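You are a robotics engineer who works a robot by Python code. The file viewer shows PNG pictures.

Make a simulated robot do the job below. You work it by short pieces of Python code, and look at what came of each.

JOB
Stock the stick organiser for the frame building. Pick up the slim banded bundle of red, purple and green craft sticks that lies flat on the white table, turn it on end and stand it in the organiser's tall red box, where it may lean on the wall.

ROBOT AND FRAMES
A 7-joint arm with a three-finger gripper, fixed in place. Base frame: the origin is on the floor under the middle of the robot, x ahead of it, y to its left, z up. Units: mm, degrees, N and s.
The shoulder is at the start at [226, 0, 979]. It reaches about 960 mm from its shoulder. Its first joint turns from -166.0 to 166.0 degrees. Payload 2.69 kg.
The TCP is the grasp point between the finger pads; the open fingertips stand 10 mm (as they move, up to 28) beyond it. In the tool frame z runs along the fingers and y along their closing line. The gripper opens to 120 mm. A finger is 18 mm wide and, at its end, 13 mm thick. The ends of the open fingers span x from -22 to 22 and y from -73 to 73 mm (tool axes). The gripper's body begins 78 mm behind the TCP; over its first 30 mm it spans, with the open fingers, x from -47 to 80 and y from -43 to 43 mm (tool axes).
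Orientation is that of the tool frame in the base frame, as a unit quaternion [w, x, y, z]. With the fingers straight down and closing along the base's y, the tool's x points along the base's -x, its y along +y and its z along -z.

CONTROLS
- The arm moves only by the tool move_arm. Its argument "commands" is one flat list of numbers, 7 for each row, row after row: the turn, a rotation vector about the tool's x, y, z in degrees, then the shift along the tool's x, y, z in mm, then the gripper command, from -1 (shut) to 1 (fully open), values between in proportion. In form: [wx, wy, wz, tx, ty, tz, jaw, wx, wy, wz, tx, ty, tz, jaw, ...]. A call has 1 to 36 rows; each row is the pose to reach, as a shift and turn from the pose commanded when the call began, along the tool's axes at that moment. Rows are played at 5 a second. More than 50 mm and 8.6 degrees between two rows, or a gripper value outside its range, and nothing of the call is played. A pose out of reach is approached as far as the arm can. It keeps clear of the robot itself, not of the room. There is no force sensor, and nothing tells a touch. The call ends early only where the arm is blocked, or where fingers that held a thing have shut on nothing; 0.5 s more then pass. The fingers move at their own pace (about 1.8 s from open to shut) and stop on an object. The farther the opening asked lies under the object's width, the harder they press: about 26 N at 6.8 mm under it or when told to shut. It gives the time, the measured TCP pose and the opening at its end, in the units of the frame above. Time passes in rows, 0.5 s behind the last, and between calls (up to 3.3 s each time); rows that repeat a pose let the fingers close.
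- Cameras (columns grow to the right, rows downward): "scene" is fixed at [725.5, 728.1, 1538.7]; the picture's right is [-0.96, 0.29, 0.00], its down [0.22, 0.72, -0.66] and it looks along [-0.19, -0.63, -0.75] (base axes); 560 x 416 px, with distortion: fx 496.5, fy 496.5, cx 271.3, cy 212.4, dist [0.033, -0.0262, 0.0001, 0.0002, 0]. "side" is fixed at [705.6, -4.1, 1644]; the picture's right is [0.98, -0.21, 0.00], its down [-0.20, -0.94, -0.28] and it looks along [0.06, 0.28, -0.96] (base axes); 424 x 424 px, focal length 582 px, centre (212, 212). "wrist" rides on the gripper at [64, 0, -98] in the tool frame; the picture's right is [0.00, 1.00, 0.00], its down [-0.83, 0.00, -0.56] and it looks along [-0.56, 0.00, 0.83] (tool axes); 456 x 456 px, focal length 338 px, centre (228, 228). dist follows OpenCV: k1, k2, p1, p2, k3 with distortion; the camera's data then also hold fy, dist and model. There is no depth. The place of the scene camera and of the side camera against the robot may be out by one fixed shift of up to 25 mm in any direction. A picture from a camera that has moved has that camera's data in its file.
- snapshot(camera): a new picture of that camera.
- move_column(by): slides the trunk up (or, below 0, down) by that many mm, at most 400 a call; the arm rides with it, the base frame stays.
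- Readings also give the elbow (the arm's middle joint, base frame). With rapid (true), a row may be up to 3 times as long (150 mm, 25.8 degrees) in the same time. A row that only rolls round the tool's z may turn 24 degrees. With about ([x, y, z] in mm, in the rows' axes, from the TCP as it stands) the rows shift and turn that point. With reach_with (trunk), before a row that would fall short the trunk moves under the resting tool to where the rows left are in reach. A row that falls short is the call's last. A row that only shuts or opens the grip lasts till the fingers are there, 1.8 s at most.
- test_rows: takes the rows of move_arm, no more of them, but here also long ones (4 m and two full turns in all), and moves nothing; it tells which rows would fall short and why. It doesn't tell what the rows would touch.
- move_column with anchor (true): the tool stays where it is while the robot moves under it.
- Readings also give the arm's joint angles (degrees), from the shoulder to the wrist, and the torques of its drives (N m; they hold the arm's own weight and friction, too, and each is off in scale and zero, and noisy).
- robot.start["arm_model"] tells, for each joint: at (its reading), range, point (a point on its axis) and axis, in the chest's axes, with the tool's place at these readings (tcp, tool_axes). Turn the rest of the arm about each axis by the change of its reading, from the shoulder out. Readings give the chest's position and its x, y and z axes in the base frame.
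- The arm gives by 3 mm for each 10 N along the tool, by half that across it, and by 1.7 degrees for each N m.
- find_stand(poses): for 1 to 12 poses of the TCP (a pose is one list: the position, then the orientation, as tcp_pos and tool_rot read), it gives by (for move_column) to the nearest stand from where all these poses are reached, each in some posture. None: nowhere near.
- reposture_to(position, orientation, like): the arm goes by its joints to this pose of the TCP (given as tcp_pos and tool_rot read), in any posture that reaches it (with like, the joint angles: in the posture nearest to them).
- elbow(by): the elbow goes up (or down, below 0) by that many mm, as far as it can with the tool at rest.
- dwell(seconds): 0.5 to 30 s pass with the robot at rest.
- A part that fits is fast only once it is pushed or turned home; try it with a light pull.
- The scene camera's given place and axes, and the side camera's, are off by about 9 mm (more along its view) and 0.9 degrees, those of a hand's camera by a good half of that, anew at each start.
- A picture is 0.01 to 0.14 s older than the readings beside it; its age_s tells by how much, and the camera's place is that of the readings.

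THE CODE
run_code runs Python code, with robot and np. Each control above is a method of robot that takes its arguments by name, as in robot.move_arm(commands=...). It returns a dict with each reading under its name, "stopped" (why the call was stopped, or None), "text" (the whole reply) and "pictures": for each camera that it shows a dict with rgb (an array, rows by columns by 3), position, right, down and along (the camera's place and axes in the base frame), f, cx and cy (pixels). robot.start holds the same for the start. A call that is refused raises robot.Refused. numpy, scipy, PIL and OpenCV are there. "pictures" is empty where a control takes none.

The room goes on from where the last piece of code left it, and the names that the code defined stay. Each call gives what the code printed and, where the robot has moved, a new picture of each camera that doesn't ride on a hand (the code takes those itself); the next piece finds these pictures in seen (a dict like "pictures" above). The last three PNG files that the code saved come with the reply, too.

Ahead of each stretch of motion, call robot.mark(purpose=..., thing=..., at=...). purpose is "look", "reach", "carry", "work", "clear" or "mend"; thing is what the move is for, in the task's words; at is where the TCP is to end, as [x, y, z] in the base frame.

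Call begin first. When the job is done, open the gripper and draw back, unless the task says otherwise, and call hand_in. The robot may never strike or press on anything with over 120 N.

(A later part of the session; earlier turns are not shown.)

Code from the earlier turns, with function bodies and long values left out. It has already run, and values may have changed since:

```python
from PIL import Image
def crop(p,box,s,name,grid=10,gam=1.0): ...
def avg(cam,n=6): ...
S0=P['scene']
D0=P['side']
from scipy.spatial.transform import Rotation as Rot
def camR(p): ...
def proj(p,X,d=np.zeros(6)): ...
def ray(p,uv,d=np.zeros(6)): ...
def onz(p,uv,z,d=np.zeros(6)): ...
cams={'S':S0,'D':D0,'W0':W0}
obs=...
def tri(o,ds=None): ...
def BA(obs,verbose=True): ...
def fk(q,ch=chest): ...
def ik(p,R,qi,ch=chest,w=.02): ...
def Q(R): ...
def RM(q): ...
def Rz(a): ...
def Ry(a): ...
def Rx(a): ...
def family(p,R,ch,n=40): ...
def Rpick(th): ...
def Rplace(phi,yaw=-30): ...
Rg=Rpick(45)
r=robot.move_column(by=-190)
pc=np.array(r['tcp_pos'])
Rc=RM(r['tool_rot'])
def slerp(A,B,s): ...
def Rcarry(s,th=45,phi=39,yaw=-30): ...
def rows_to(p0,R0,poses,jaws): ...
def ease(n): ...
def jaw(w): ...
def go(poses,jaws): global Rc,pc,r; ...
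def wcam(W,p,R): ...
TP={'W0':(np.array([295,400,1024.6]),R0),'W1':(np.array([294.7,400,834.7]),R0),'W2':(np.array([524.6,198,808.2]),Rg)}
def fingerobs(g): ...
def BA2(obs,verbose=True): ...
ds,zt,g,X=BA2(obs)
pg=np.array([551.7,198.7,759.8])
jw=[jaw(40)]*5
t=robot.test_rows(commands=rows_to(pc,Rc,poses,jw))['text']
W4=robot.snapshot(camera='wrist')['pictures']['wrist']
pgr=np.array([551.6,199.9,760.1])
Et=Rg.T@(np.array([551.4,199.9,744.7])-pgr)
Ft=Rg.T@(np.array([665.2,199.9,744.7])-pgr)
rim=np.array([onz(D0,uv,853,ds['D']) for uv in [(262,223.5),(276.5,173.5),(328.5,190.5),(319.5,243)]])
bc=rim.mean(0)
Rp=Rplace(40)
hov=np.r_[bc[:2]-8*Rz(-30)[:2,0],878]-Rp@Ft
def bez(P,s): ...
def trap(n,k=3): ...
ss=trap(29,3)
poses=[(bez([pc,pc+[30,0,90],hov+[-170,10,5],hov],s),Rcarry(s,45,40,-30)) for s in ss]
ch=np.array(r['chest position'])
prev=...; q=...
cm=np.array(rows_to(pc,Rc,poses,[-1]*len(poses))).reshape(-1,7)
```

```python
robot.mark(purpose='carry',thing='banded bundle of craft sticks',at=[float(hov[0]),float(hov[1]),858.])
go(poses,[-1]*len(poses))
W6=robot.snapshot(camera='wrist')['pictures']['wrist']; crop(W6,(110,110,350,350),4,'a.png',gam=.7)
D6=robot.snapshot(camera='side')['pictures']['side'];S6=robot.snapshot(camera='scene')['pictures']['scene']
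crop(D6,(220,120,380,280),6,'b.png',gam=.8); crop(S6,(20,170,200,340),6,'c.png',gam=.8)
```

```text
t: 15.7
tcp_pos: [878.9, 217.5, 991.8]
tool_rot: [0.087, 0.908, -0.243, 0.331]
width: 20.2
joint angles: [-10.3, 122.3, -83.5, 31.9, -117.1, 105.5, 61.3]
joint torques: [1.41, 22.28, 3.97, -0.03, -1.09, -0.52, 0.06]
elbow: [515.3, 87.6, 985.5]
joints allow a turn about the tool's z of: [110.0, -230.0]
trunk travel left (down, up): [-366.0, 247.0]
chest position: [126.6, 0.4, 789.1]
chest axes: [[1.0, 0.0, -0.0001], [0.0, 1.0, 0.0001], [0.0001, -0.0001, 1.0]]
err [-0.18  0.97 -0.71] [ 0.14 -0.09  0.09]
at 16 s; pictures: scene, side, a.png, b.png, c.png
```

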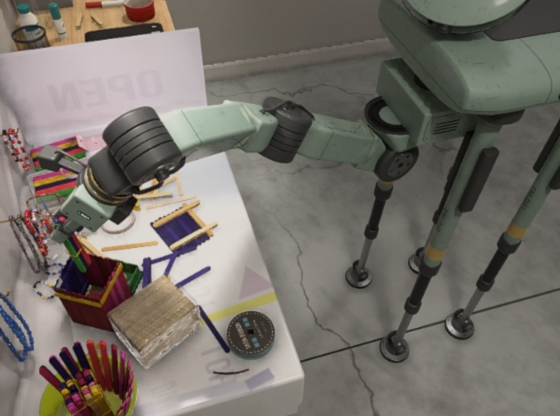

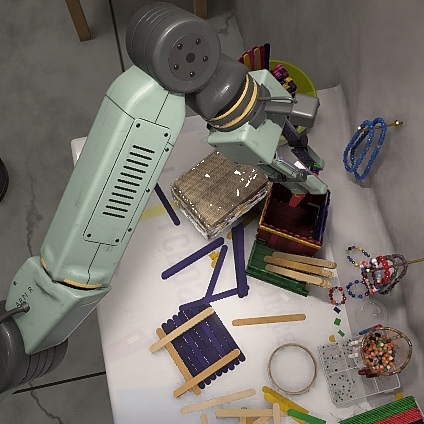

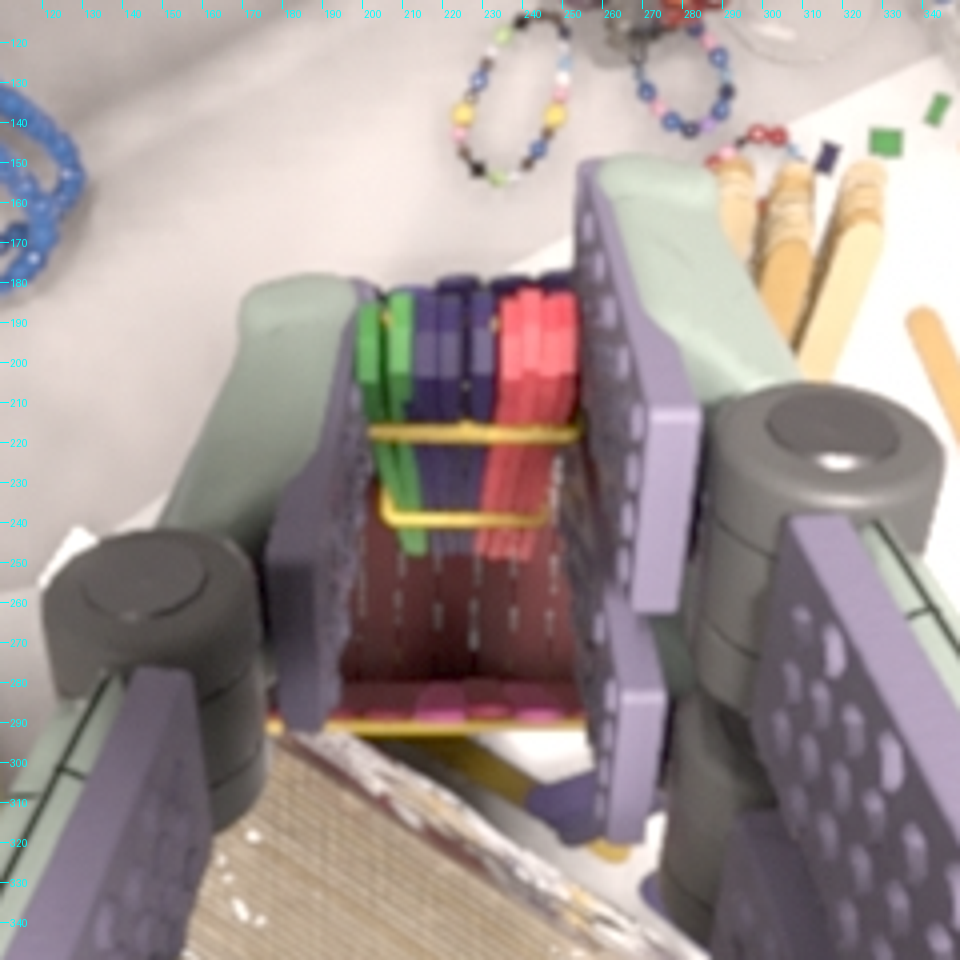

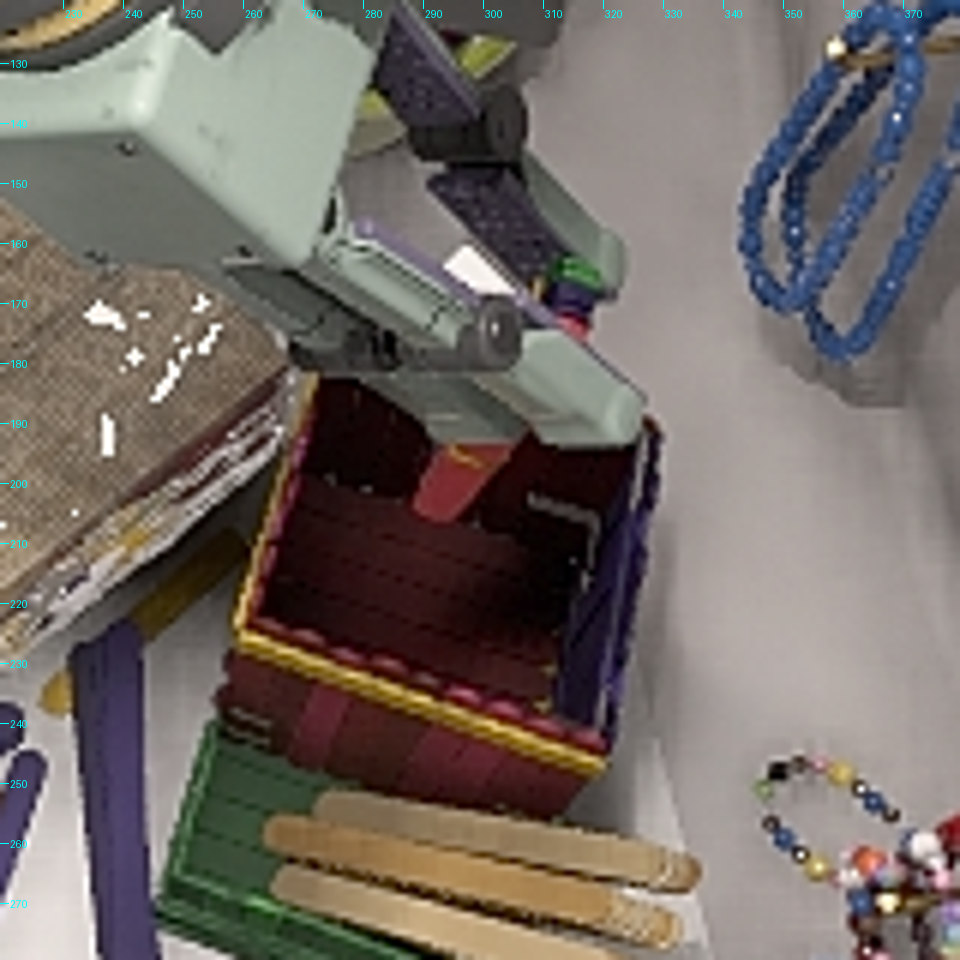

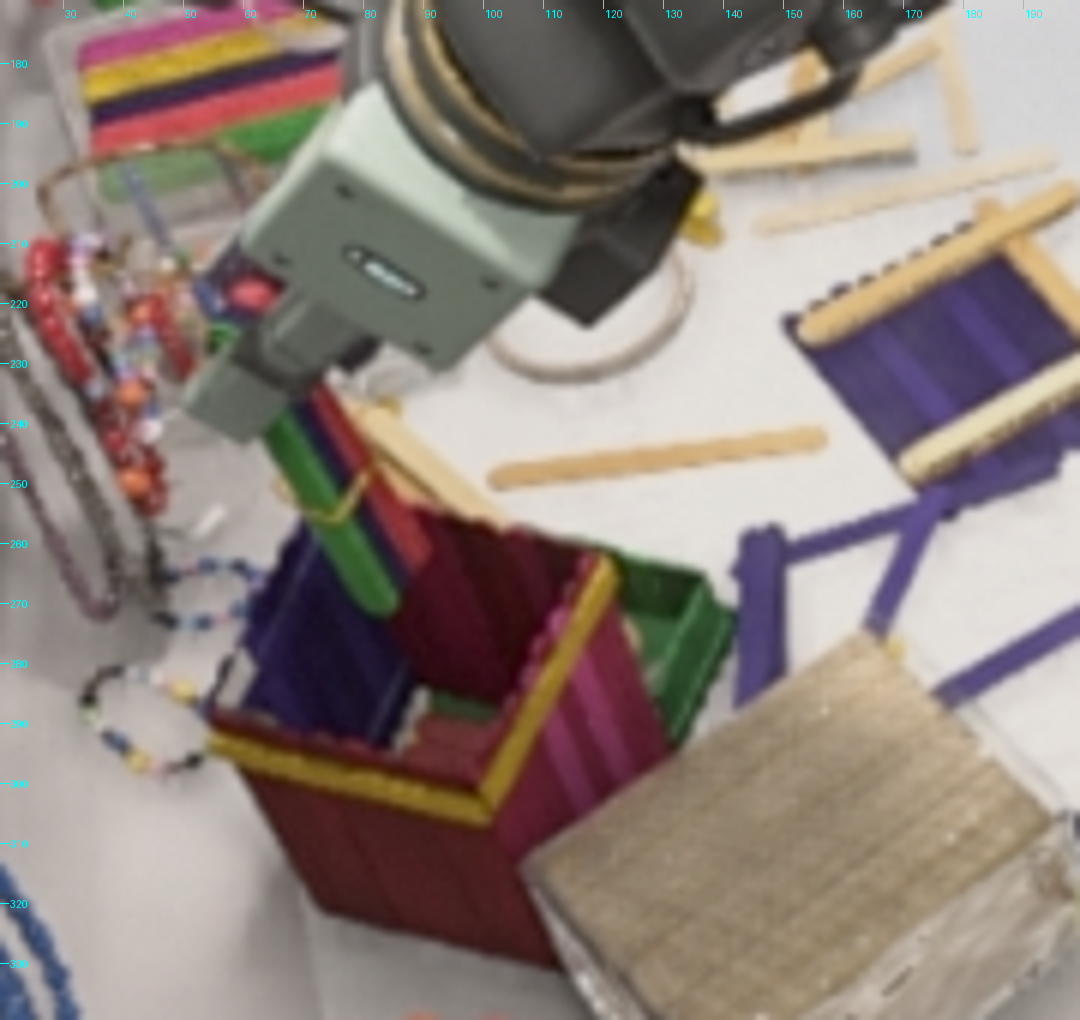

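```python
p6=np.array([879,217.2,992.2]); TP['W6']=(p6,Rp); cams['W6']=wcam(W6,p6,Rp)
obs['t_l2']['W6']=(339.8,190)
obs['t_gr']=dict(D=(336.8,321.2),W6=(330.9,145))
obs['t_bl']=dict(D=(336.4,309.5),W6=(316.1,148.8))
obs['bead1']=dict(D=(341.3,250.6),S=(34.6,288.6),W6=(234.2,154.3))
obs['boxS']=dict(D=(250+7.4,277.2-.2),S=(122,262)); del obs['boxS']
_fo=fingerobs if '_fo' not in globals() else _fo
def fingerobs(g):
    zt_,zr,zo,hw,off,h,ky,kz,kx,ho=g
    return _fo(g)+[('D','W6',(off+kx,ky-9.6,kz),(301.8,174)),('D','W6',(kx,-ky+9.6,kz),(303.2,139.5))]
ds,zt,g,X=BA2(obs,False); print(ds,zt,g)
for n in ('t_l2','t_gr','t_bl','bead1','boxA','boxB','boxC','boxD','band1'): print(n,X[n],{k:(proj(cams[k],X[n],ds[k])-uv).round(1).tolist() for k,uv in obs[n].items()})
print([(k,(proj(cams[k],TP[tk][0]+TP[tk][1]@pt,ds[k[0]])-uv).round(1).tolist()) for k,tk,pt,uv in fingerobs(g)[-2:]])
print('foot',proj(D0,p6+Rp@(Ft+[0,10,0]),ds['D']),proj(S0,p6+Rp@(Ft+[0,-10,0]),ds['S']))
U=Rz(-30)
loc=lambda P:(U.T@(np.array(P)-np.r_[p6[:2],0]))
for uv in [(261.5,223),(276.5,173.5),(328.8,190.5),(320.5,243.3)]: print('rim D',loc(onz(D0,uv,853,ds['D'])))
for uv in [(118,261.5),(98.5,298.5),(55,287.5),(72.8,250.3)]: print('rim S',loc(onz(S0,uv,853,ds['S'])))
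for uv in [(220,288),(245,288),(223,179.5),(248,178.5)]: print('rim W',loc(onz(cams['W6'],uv,853,ds['W6'])))
for uv in [(270,199),(314,212.5),(311,238)]: print('floor D',loc(onz(D0,uv,zt+3,ds['D'])))
print('floor W',loc(onz(cams['W6'],(225,279.5),zt+3,ds['W6'])))
pl=np.r_[p6[:2],857.]
for n,pt in dict(tipA=(21.5,23,28.5),tipB=(-21.5,23,28.5),knB=(-22.3,23,-22.5+8),knBc=(-22.3,31,-22.5),foot=Ft,top=Et,body=(-47,0,-78)).items(): print(n,loc(pl+Rp@np.array(pt)))
```

```text
{'S': array([-18.09,  38.21,  -5.7 ,   1.81,   1.31,  -0.89]), 'D': array([8.54, 0.53, 1.76, 0.49, 0.46, 0.02]), 'W': array([-2.09, -2.06, -2.19,  0.53,  0.66, -0.24]), 'W0': array([-2.1 , -1.64, -2.04,  0.38,  0.67, -0.22]), 'W1': array([-2.12, -1.56, -2.66,  0.33,  0.58, -0.35]), 'W2': array([-2.44, -2.74, -1.58,  0.72,  0.58, -0.22]), 'W6': array([-2.04, -2.57, -2.69,  0.7 ,  0.68, -0.06])} 736.7289280966766 [ 27.38 -20.79   7.13   8.22  12.56  21.03  32.84 -23.66   9.07  59.55]
t_l2 [878.84  67.07 736.71] {'S': [-3.9, -0.7], 'D': [-1.3, -0.1], 'W0': [-0.5, 0.5], 'W6': [0.4, 1.4]}
t_gr [930.08  48.19 738.72] {'D': [0.2, -0.0], 'W6': [0.0, 0.1]}
t_bl [934.57  65.47 738.76] {'D': [0.3, -0.0], 'W6': [0.1, 0.2]}
bead1 [973.7  152.61 754.01] {'D': [6.3, -2.4], 'S': [10.2, 0.6], 'W6': [-0.4, -2.1]}
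boxA [832.19 197.16 843.72] {'S': [-2.7, -1.4], 'D': [-1.8, -0.3], 'W0': [0.2, -1.1], 'W2': [0.2, -0.1]}
boxB [870.55 267.16 844.6 ] {'S': [-3.2, -2.4], 'D': [-2.3, -0.7], 'W0': [0.1, -0.9], 'W2': [0.6, -1.0]}
boxC [939.98 225.3  843.53] {'S': [-4.2, -0.0], 'D': [-4.0, 1.1]}
boxD [907.92 151.18 847.33] {'S': [-3.5, -2.0], 'D': [-2.9, 0.0], 'W2': [0.6, -1.2]}
band1 [565.4  198.17 750.85] {'S': [0.5, 0.7], 'D': [0.4, 0.3], 'W0': [-0.1, 0.3], 'W1': [-0.4, 0.2], 'W2': [0.2, -0.2]}
[('D', [0.9, 1.5]), ('D', [0.8, 0.5])]
foot [291.28 204.96] [ 78.23 268.14]
rim D [-26.27 -39.99 853.  ]
rim D [-26.42  38.06 853.  ]
rim D [ 52.13  36.05 853.  ]
rim D [ 60.38 -43.06 853.  ]
rim S [-35.77 -33.25 853.  ]
rim S [-37.74  40.26 853.  ]
rim S [ 36.89  37.9  853.  ]
rim S [ 46.71 -36.55 853.  ]
rim W [-26.79   4.99 853.  ]
rim W [-26.78 -13.89 853.  ]
rim W [ 57.13   2.95 853.  ]
rim W [ 58.02 -16.68 853.  ]
floor D [-23.71  37.15 739.73]
floor D [ 50.58  36.87 739.73]
floor D [ 56.87  -5.86 739.73]
floor W [-24.08   0.67 739.73]
tipA [ 34.79 -23.   848.99]
tipB [  1.85 -23.   821.35]
knB [-26.4  -23.   853.77]
knBc [-31.55 -31.   859.9 ]
foot [  5.44   0.   742.49]
top [ 15.36   0.   855.86]
body [-86.14  -0.   886.54]
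at 16 s; pictures: none, as the robot has not moved
```

```python
del obs['bead1']
ds,zt,g,X=BA2(obs,False); print(ds,zt,g)
for n in ('t_l2','t_gr','t_bl','boxA','boxB','boxC','boxD','band1'): print(n,X[n],{k:(proj(cams[k],X[n],ds[k])-uv).round(1).tolist() for k,uv in obs[n].items()})
print([(k,(proj(cams[k],TP[tk][0]+TP[tk][1]@pt,ds[k[0]])-uv).round(1).tolist()) for k,tk,pt,uv in fingerobs(g)[-2:]])
print('foot',proj(D0,p6+Rp@(Ft+[0,10,0]),ds['D']),proj(S0,p6+Rp@(Ft+[0,-10,0]),ds['S']))
for a,b in zip([(261.5,223),(276.5,173.5),(328.8,190.5),(320.5,243.3)],[(118,261.5),(98.5,298.5),(55,287.5),(72.8,250.3)]): print('rim',loc(tri(dict(D=a,S=b),ds)))
for uv in [(220,288),(245,288),(223,179.5),(248,178.5)]: print('rim W',loc(onz(cams['W6'],uv,853,ds['W6'])))
for uv in [(270,199),(314,212.5),(311,238)]: print('floor D',loc(onz(D0,uv,zt+3,ds['D'])))
print('floor W',loc(onz(cams['W6'],(225,279.5),zt+3,ds['W6'])))
for uv in [(72.5,321),(112,330.8)]: print('base S',loc(onz(S0,uv,zt,ds['S'])))
```

```text
{'S': array([ -5.55,   7.21, -27.14,   0.04,   0.6 ,  -0.2 ]), 'D': array([18.75,  0.18,  9.61,  0.47, -0.17,  0.07]), 'W': array([-2.04, -3.5 , -1.08,  0.14,  0.65, -0.38]), 'W0': array([-1.98, -3.38, -1.05,  0.05,  0.66, -0.36]), 'W1': array([-2.06, -3.13, -1.48, -0.01,  0.57, -0.49]), 'W2': array([-2.08, -3.89, -0.59,  0.23,  0.55, -0.34]), 'W6': array([-1.78, -3.68, -1.16,  0.2 ,  0.74, -0.38])} 737.8257185050306 [ 28.24 -19.47   8.14   8.25  12.6   21.03  32.49 -23.06   9.77  59.43]
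t_l2 [879.32  68.56 739.43] {'S': [0.3, 0.3], 'D': [-0.2, -0.3], 'W0': [-0.4, 0.2], 'W6': [0.0, -0.3]}
t_gr [928.38  50.27 739.76] {'D': [0.1, -0.1], 'W6': [0.1, 0.0]}
t_bl [932.75  67.39 739.78] {'D': [0.2, -0.1], 'W6': [0.1, 0.1]}
boxA [834.24 196.61 846.49] {'S': [-0.5, 0.8], 'D': [-0.4, -0.6], 'W0': [-0.6, -0.3], 'W2': [-0.5, 0.2]}
boxB [873.07 266.31 847.45] {'S': [-0.0, -0.4], 'D': [-0.3, -1.7], 'W0': [-0.9, 0.0], 'W2': [-0.5, -0.8]}
boxC [942.21 223.03 851.81] {'S': [-0.4, 0.0], 'D': [-0.3, 0.1]}
boxD [910.02 150.24 852.18] {'S': [-0.3, 0.1], 'D': [-0.2, -0.1], 'W2': [-0.2, -0.0]}
band1 [566.72 198.42 750.98] {'S': [0.0, 0.4], 'D': [0.3, 0.5], 'W0': [-0.0, -0.0], 'W1': [-0.4, 0.2], 'W2': [0.3, -0.1]}
[('D', [0.3, 0.9]), ('D', [0.3, -0.0])]
foot [291.16 204.85] [ 83.45 272.52]
rim [-25.85 -39.2  851.43]
rim [-26.74  37.03 853.12]
rim [ 50.82  34.56 854.03]
rim [ 59.85 -42.59 852.34]
rim W [-27.71   4.19 853.  ]
rim W [-27.6 -14.6 853. ]
rim W [ 55.62   2.61 853.  ]
rim W [ 56.62 -16.87 853.  ]
floor D [-24.68  36.17 740.83]
floor D [ 48.76  35.8  740.83]
floor D [ 55.08  -6.39 740.83]
floor W [-25.95  -0.3  740.83]
base S [ 56.38  32.87 737.83]
base S [-21.41  34.66 737.83]
at 16 s; pictures: none, as the robot has not moved
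```

```python
pl=pc+U@[9,-1.4,0]; pl[2]=855.8
poses=[(bez([pc,np.r_[pl[:2],pc[2]-45],np.r_[pl[:2],pl[2]+30],pl],s),Rp) for s in ease(11)]
t=robot.test_rows(commands=rows_to(pc,Rc,poses,[-1]*11))['text'];print(t)
if t.startswith('every'):
    robot.mark(purpose='carry',thing='banded bundle of craft sticks',at=[float(v) for v in pl])
    go(poses,[-1]*11)
    W7=robot.snapshot(camera='wrist')['pictures']['wrist']; crop(W7,(70,70,390,390),3,'a.png',gam=.7)
    D7=robot.snapshot(camera='side')['pictures']['side'];S7=robot.snapshot(camera='scene')['pictures']['scene']
    crop(D7,(220,130,380,290),6,'b.png',gam=.8); crop(S7,(20,190,200,350),6,'c.png',gam=.8)
```

```text
every row is in reach
t: 18.1
tcp_pos: [886.8, 212.8, 856.9]
tool_rot: [0.088, 0.908, -0.243, 0.331]
width: 20.2
joint angles: [5.5, 111.6, -81.9, 62.7, -115.2, 103.2, 80.0]
joint torques: [0.93, 19.5, 6.63, -0.49, -0.88, -0.09, 0.11]
elbow: [559.9, 2.2, 924.0]
joints allow a turn about the tool's z of: [100.0, -250.0]
trunk travel left (down, up): [-366.0, 247.0]
chest position: [126.4, 0.5, 789.2]
chest axes: [[1.0, 0.0, 0.0003], [0.0, 1.0, 0.0001], [-0.0003, -0.0001, 1.0]]
err [0.63 1.98 1.1 ] [ 0.03 -0.07  0.06]
at 18 s; pictures: scene, side, a.png, b.png, c.png
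```

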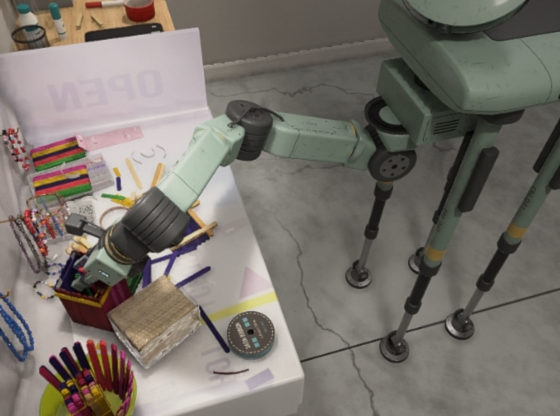

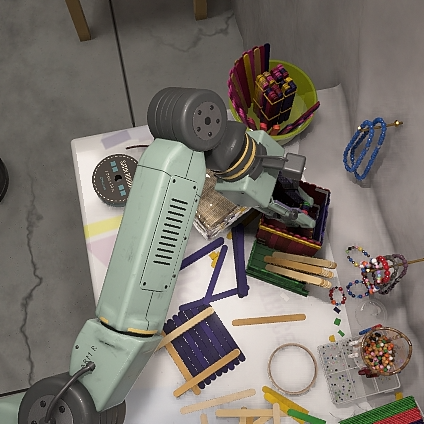

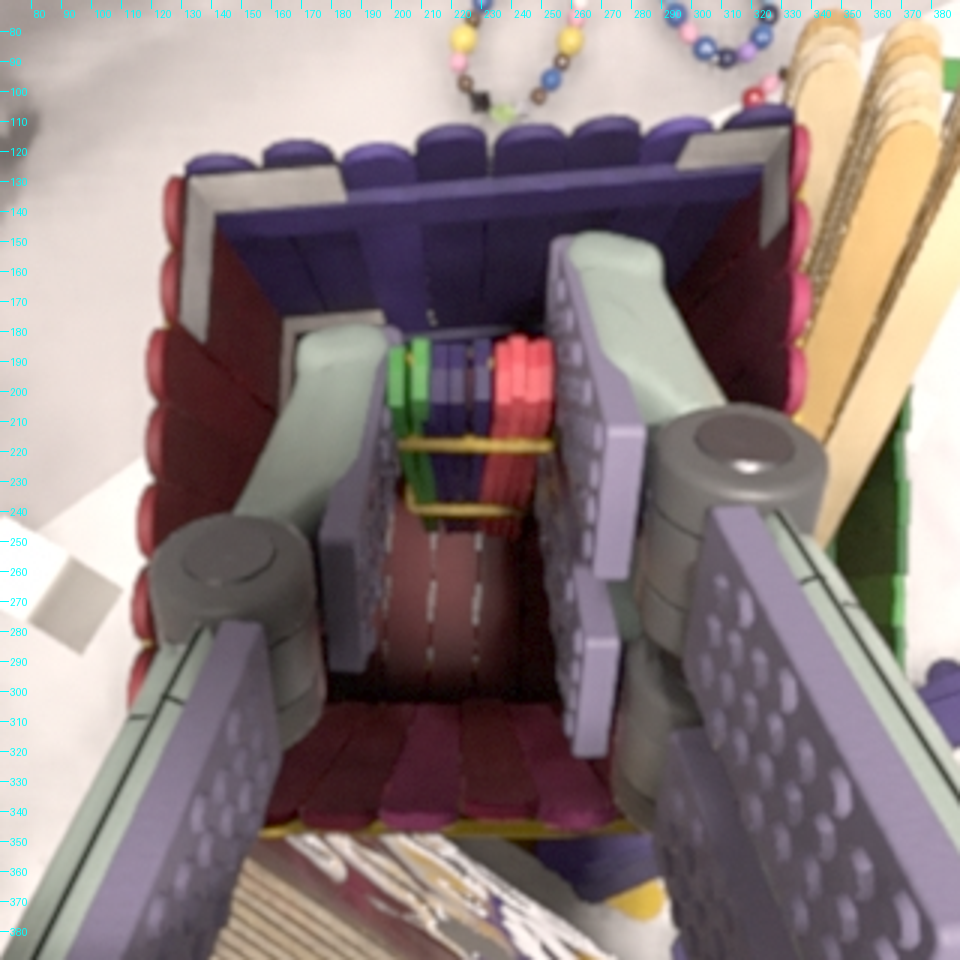

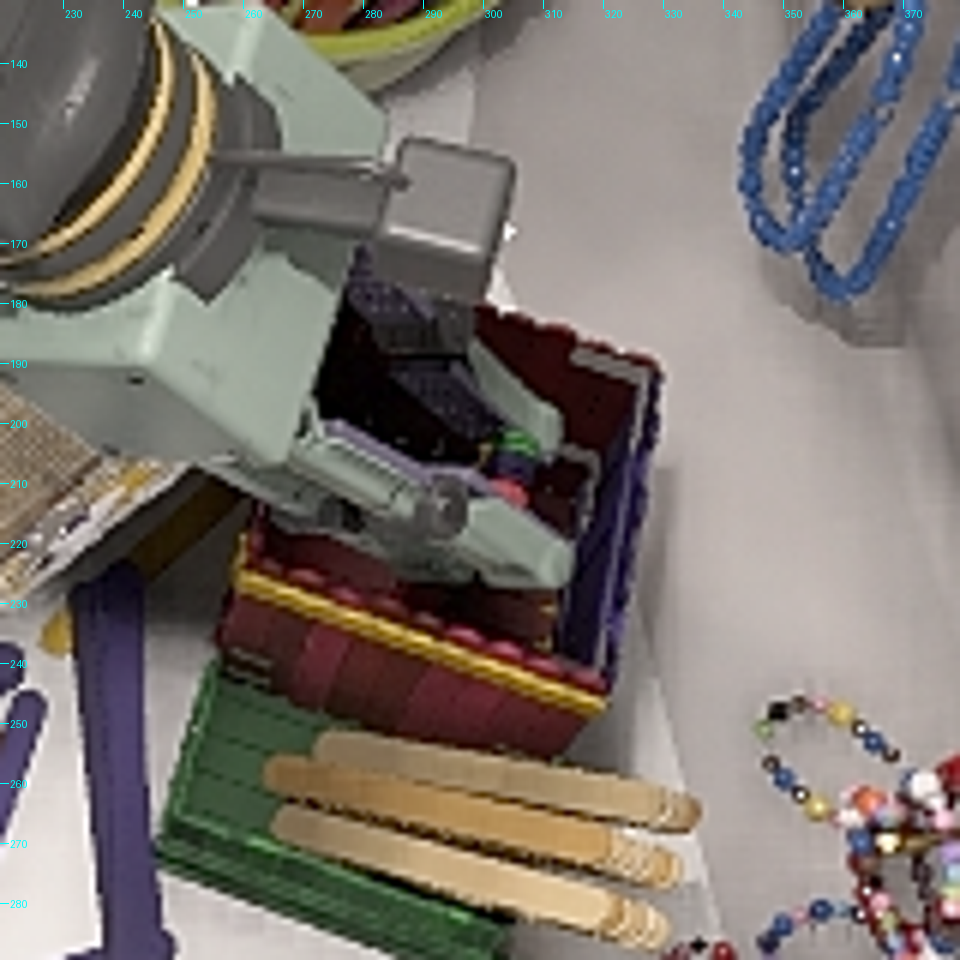

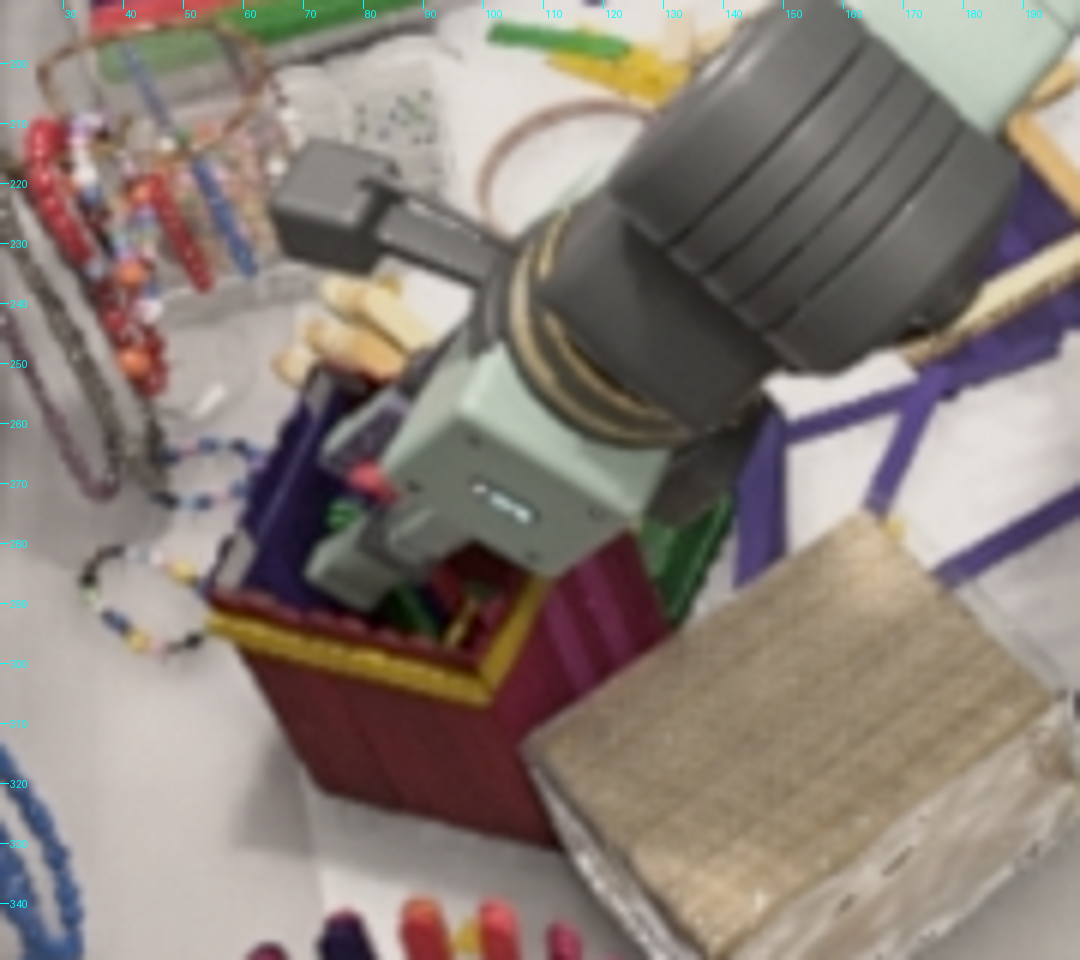

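```python
out=pl+U@[-70,0,135]
robot.mark(purpose='clear',thing='banded bundle of craft sticks',at=[float(v) for v in out])
go([(pl,Rp)],[jaw(28.5)])
W8=robot.snapshot(camera='wrist')['pictures']['wrist']; crop(W8,(70,70,390,390),3,'a.png',gam=.7)
```

```text
t: 18.7
tcp_pos: [886.9, 211.8, 855.1]
tool_rot: [0.089, 0.907, -0.243, 0.333]
width: 28.9
joint angles: [5.6, 111.5, -82.0, 63.1, -115.2, 103.1, 80.3]
joint torques: [0.9, 22.03, 7.8, -1.13, -1.16, -0.07, 0.01]
elbow: [560.3, 0.4, 921.6]
joints allow a turn about the tool's z of: [100.0, -250.0]
trunk travel left (down, up): [-366.0, 247.0]
chest position: [126.6, 0.5, 789.1]
chest axes: [[1.0, 0.0, 0.0001], [0.0, 1.0, 0.0], [-0.0001, 0.0, 1.0]]
err [ 0.73  0.98 -0.7 ] [-0.14 -0.28  0.01]
at 19 s; pictures: scene, side, a.png
```

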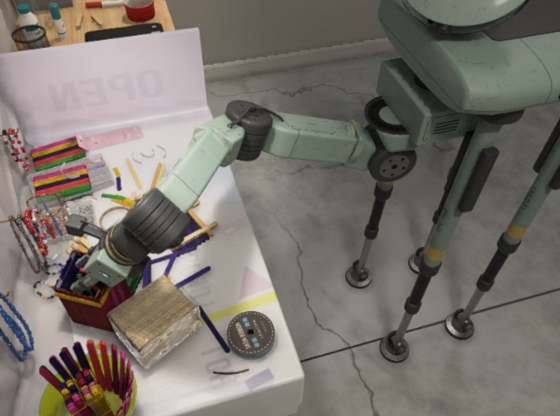

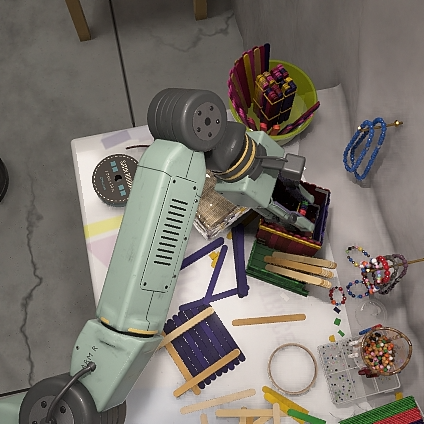

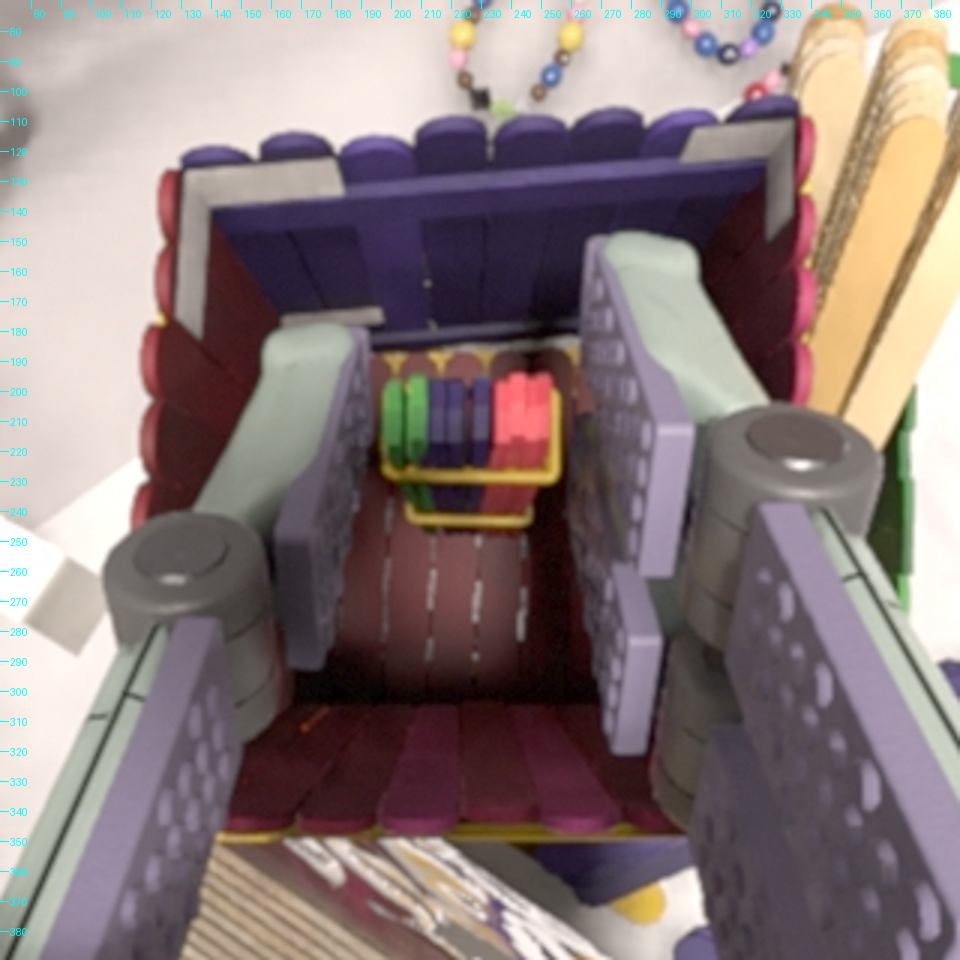

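```python
out=pl+U@[-110,0,135]
ss=ease(11)
poses=[(bez([pl,pl+[0,0,70],pl+[0,0,125],out],s),Rp) for s in ss]
jw=[jaw(28.5) if p[2]-pl[2]<75 else 1. for p,R in poses]
print([(loc(p)-loc(pl)).round(0).tolist() for p,R in poses],jw)
t=robot.test_rows(commands=rows_to(pc,Rc,poses,jw))['text'];print(t)
if t.startswith('every'):
    robot.mark(purpose='clear',thing='banded bundle of craft sticks',at=[float(v) for v in out])
    go(poses,jw)
    W9=robot.snapshot(camera='wrist')['pictures']['wrist']; crop(W9,(0,0,456,456),2,'a.png',gam=.7)
    D9=robot.snapshot(camera='side')['pictures']['side'];S9=robot.snapshot(camera='scene')['pictures']['scene']
    crop(D9,(220,130,380,290),6,'b.png',gam=.8); crop(S9,(20,190,200,350),6,'c.png',gam=.8)
```

```text
[[-0.0, -0.0, 5.0], [-0.0, 0.0, 18.0], [-1.0, 0.0, 37.0], [-3.0, -0.0, 58.0], [-9.0, -0.0, 80.0], [-20.0, -0.0, 99.0], [-38.0, 0.0, 115.0], [-60.0, 0.0, 125.0], [-84.0, 0.0, 131.0], [-102.0, 0.0, 134.0], [-110.0, 0.0, 135.0]] [-0.525, -0.525, -0.525, -0.525, 1.0, 1.0, 1.0, 1.0, 1.0, 1.0, 1.0]
would fall short: row 11 (row 11: joint 2, 6 at its end (1 is at the shoulder); short by 4.0 mm and 0.0 degrees; another posture of the arm reaches the last pose; with reach_with the robot looks for a place from which the rows are in reach)
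at 19 s; pictures: scene, side
```

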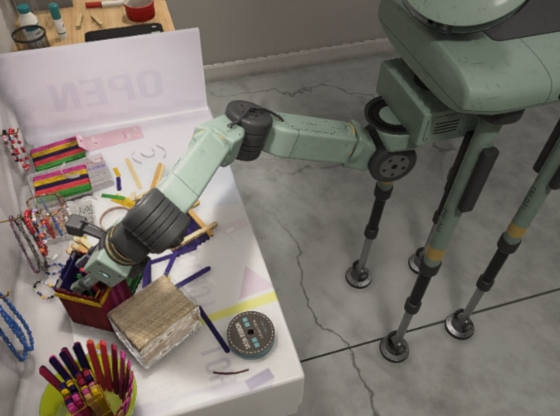

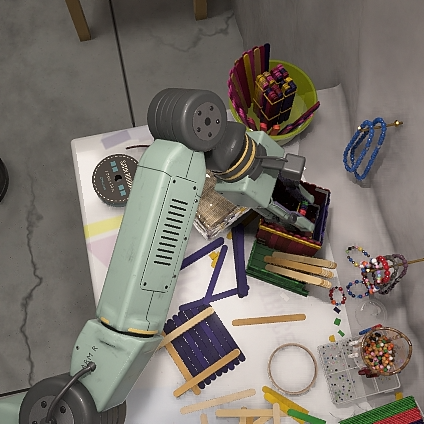

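```python
out=pl+U@[-80,0,130]
poses=[(bez([pl,pl+[0,0,70],pl+[0,0,120],out],s),Rp) for s in ease(10)]
jw=[jaw(28.5) if p[2]-pl[2]<75 else 1. for p,R in poses]
t=robot.test_rows(commands=rows_to(pc,Rc,poses,jw))['text'];print(t)
if t.startswith('every'):
    robot.mark(purpose='clear',thing='banded bundle of craft sticks',at=[float(v) for v in out])
    go(poses,jw)
    W9=robot.snapshot(camera='wrist')['pictures']['wrist']; crop(W9,(0,0,456,456),2,'a.png',grid=50,gam=.7)
    D9=robot.snapshot(camera='side')['pictures']['side'];S9=robot.snapshot(camera='scene')['pictures']['scene']
    crop(D9,(220,130,380,290),6,'b.png',gam=.8); crop(S9,(20,190,200,350),6,'c.png',gam=.8)
```

```text
every row is in reach
t: 21.5
tcp_pos: [817.8, 251.3, 986.2]
tool_rot: [0.091, 0.907, -0.244, 0.332]
width: 120.0
joint angles: [-4.9, 122.3, -78.6, 51.2, -114.0, 113.9, 74.5]
joint torques: [0.75, 20.92, 5.54, -1.27, -1.02, -0.11, -0.03]
elbow: [521.8, 61.0, 988.4]
joints allow a turn about the tool's z of: [90.0, -240.0]
trunk travel left (down, up): [-366.0, 247.0]
chest position: [126.6, -0.6, 788.7]
chest axes: [[1.0, 0.0, 0.0], [0.0, 1.0, 0.0], [0.0, 0.0, 1.0]]
err [0.91 0.48 0.4 ] [-0.28 -0.13 -0.18]
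at 22 s; pictures: scene, side, a.png, b.png, c.png
```

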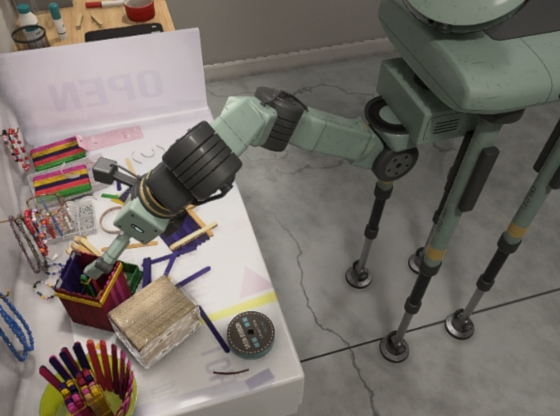

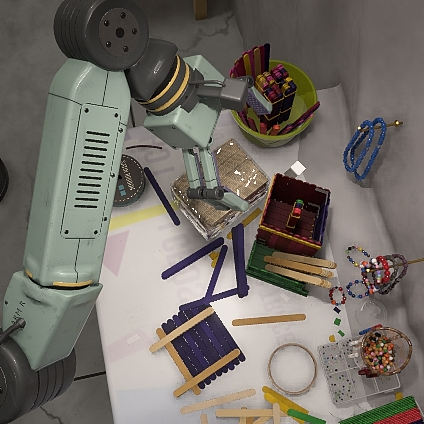

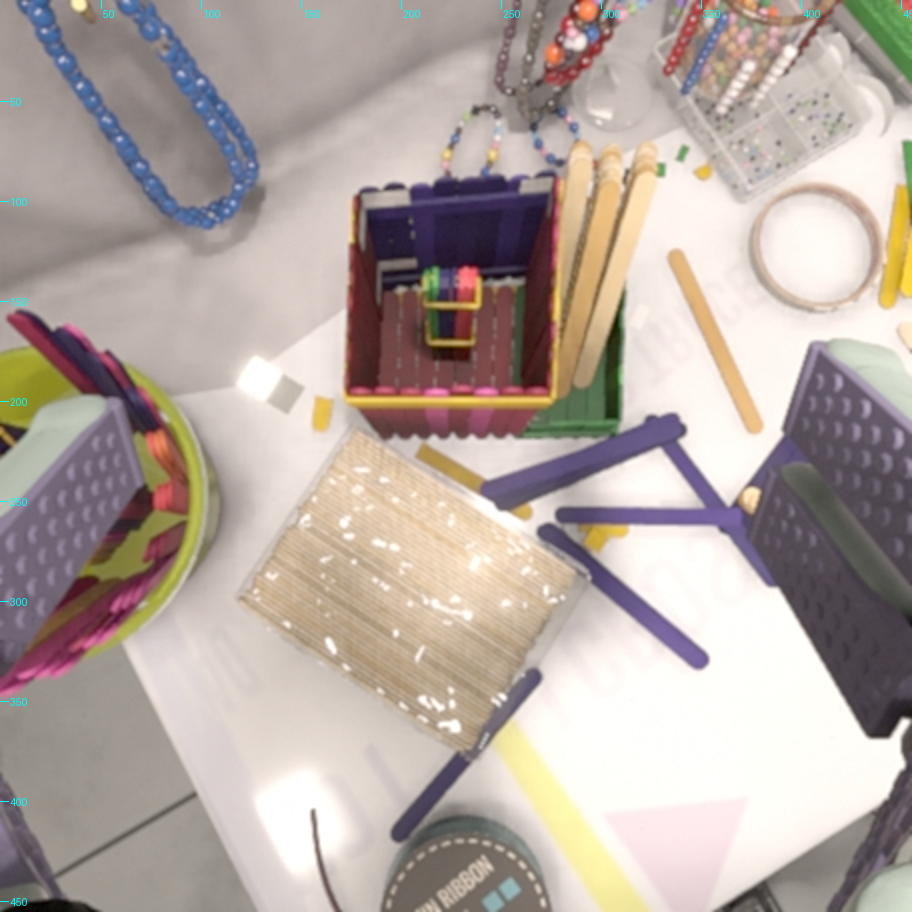

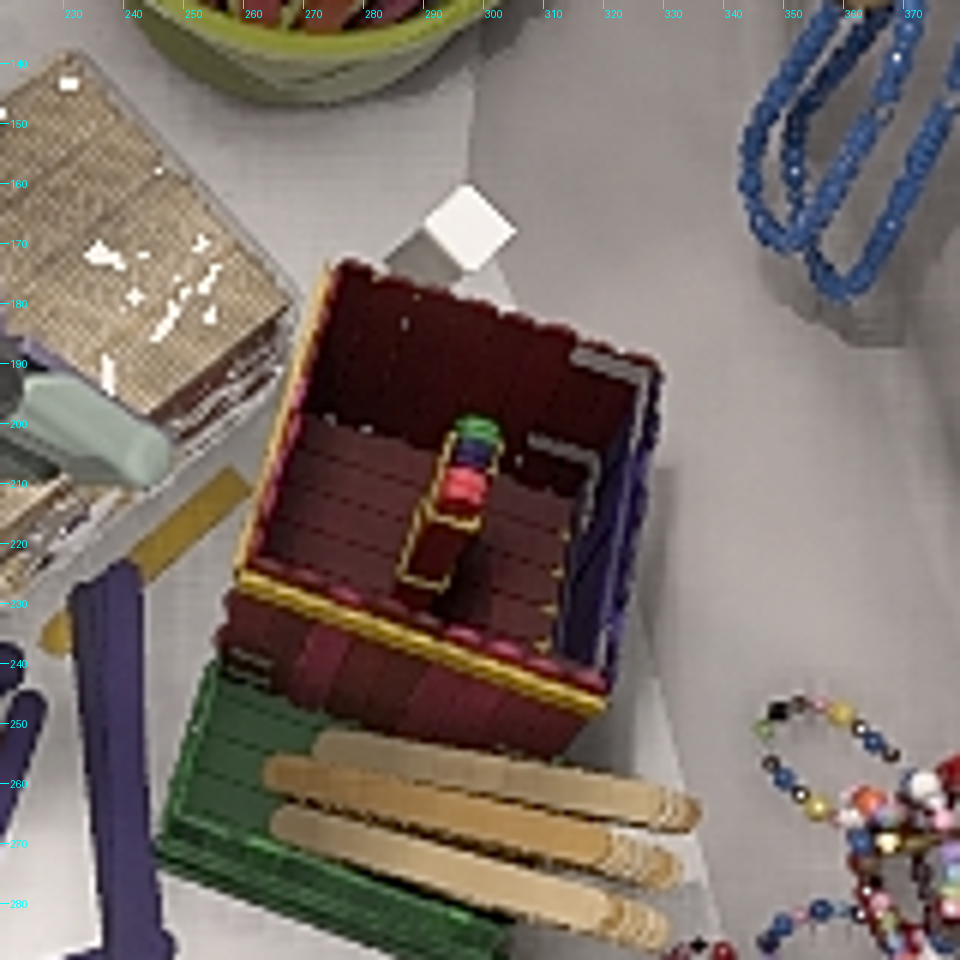

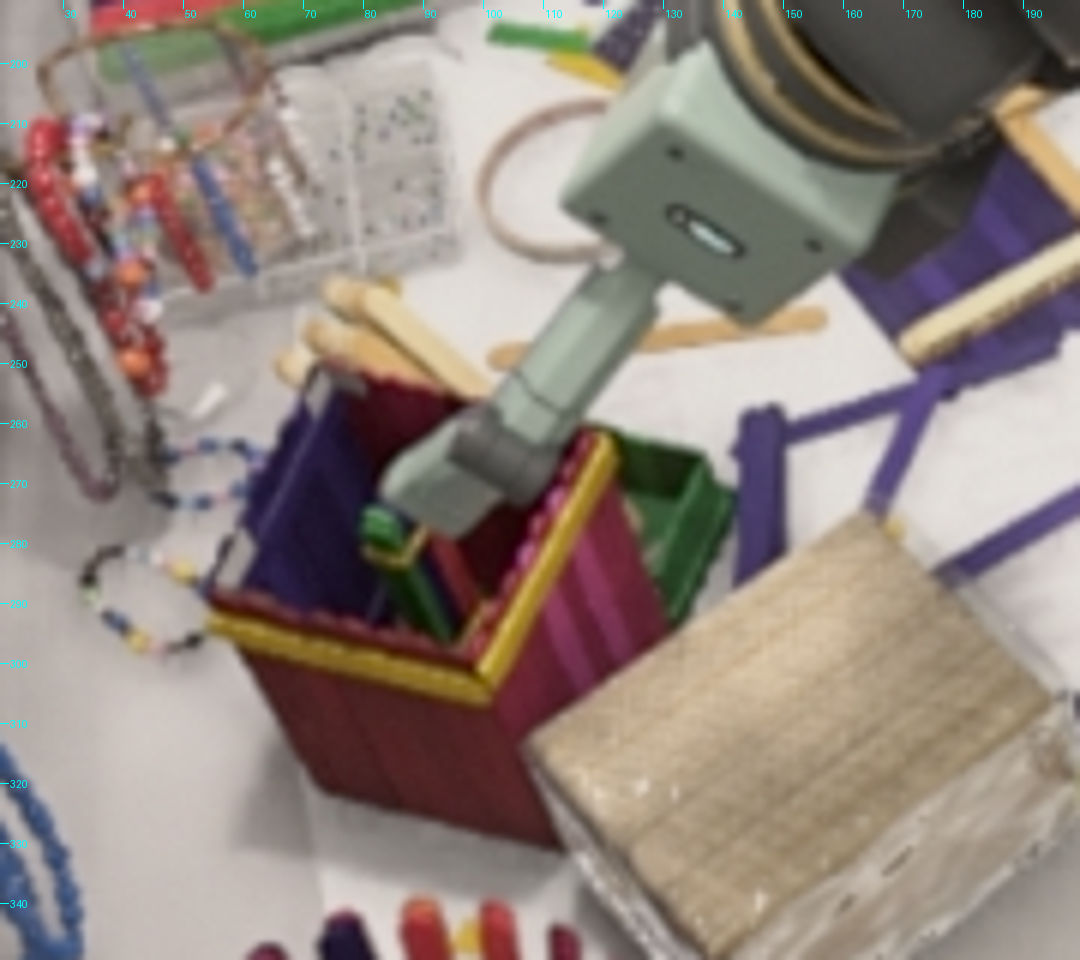

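```python
Wa=robot.snapshot(camera='wrist')['pictures']['wrist'];Da=robot.snapshot(camera='side')['pictures']['side']
Image.fromarray(np.hstack([np.array(crop(x,(160,70,330,230),4,None,grid=0,gam=.7)) for x in (W9,Wa)])).save('a.png')
Image.fromarray(np.hstack([np.array(crop(x,(60,30,424,424),2,None,grid=0)) for x in (D0,Da)])).save('b.png')
print(loc(tri(dict(D=(299,201),S=(82.5,276)),ds)))
```

```text
[ 15.15   5.61 857.94]
at 22 s; pictures: a.png, b.png
```

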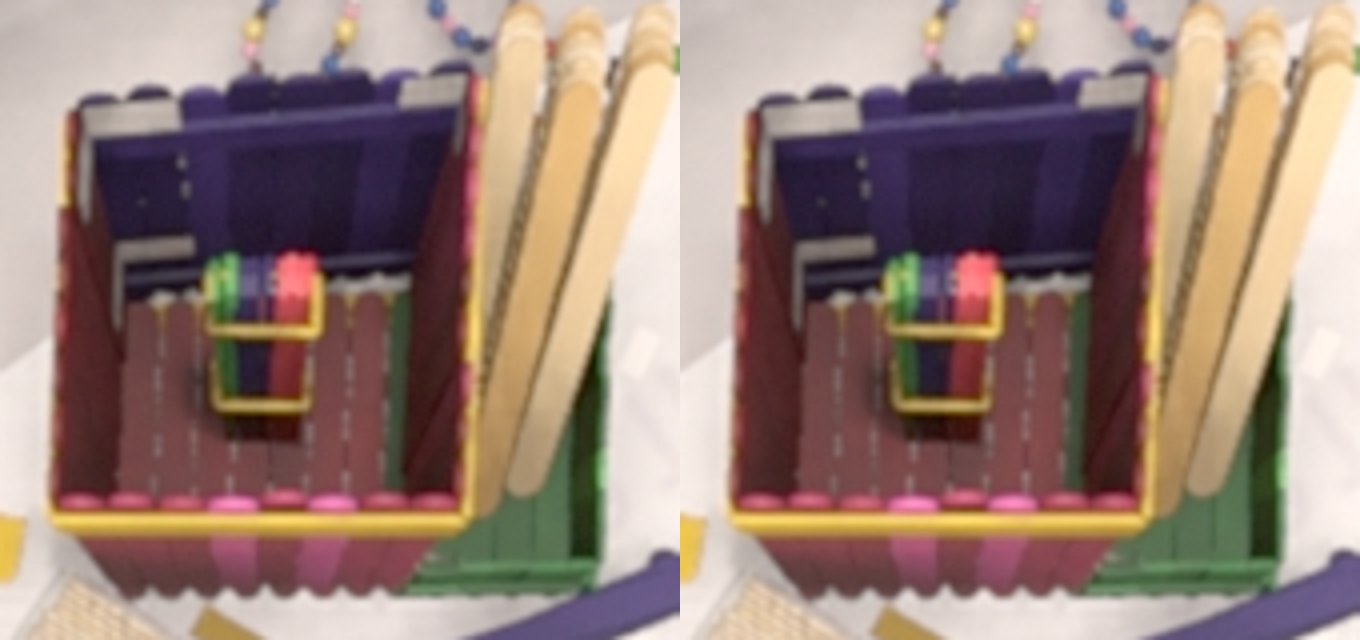

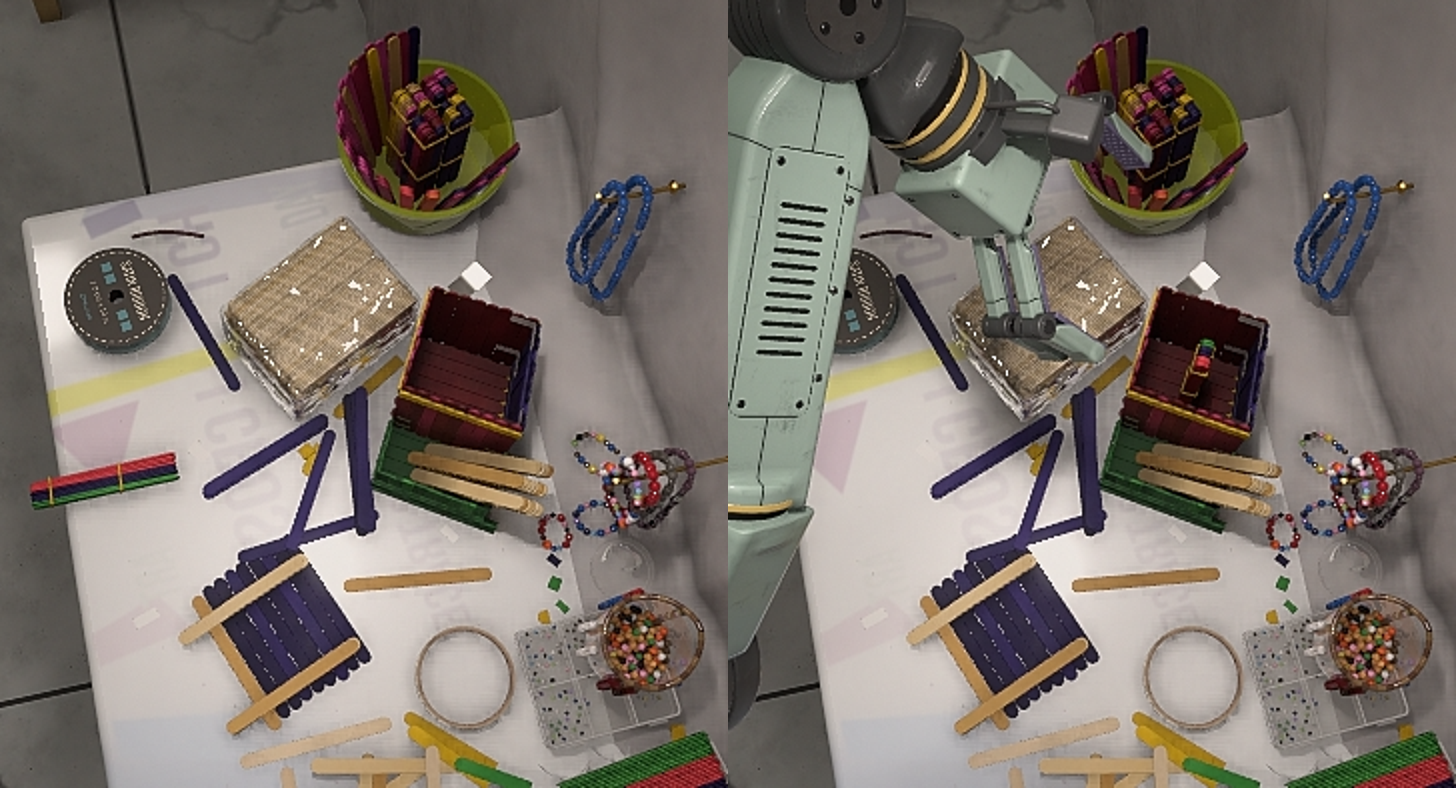

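Request:
hand_in()

```text
Handed in.
```

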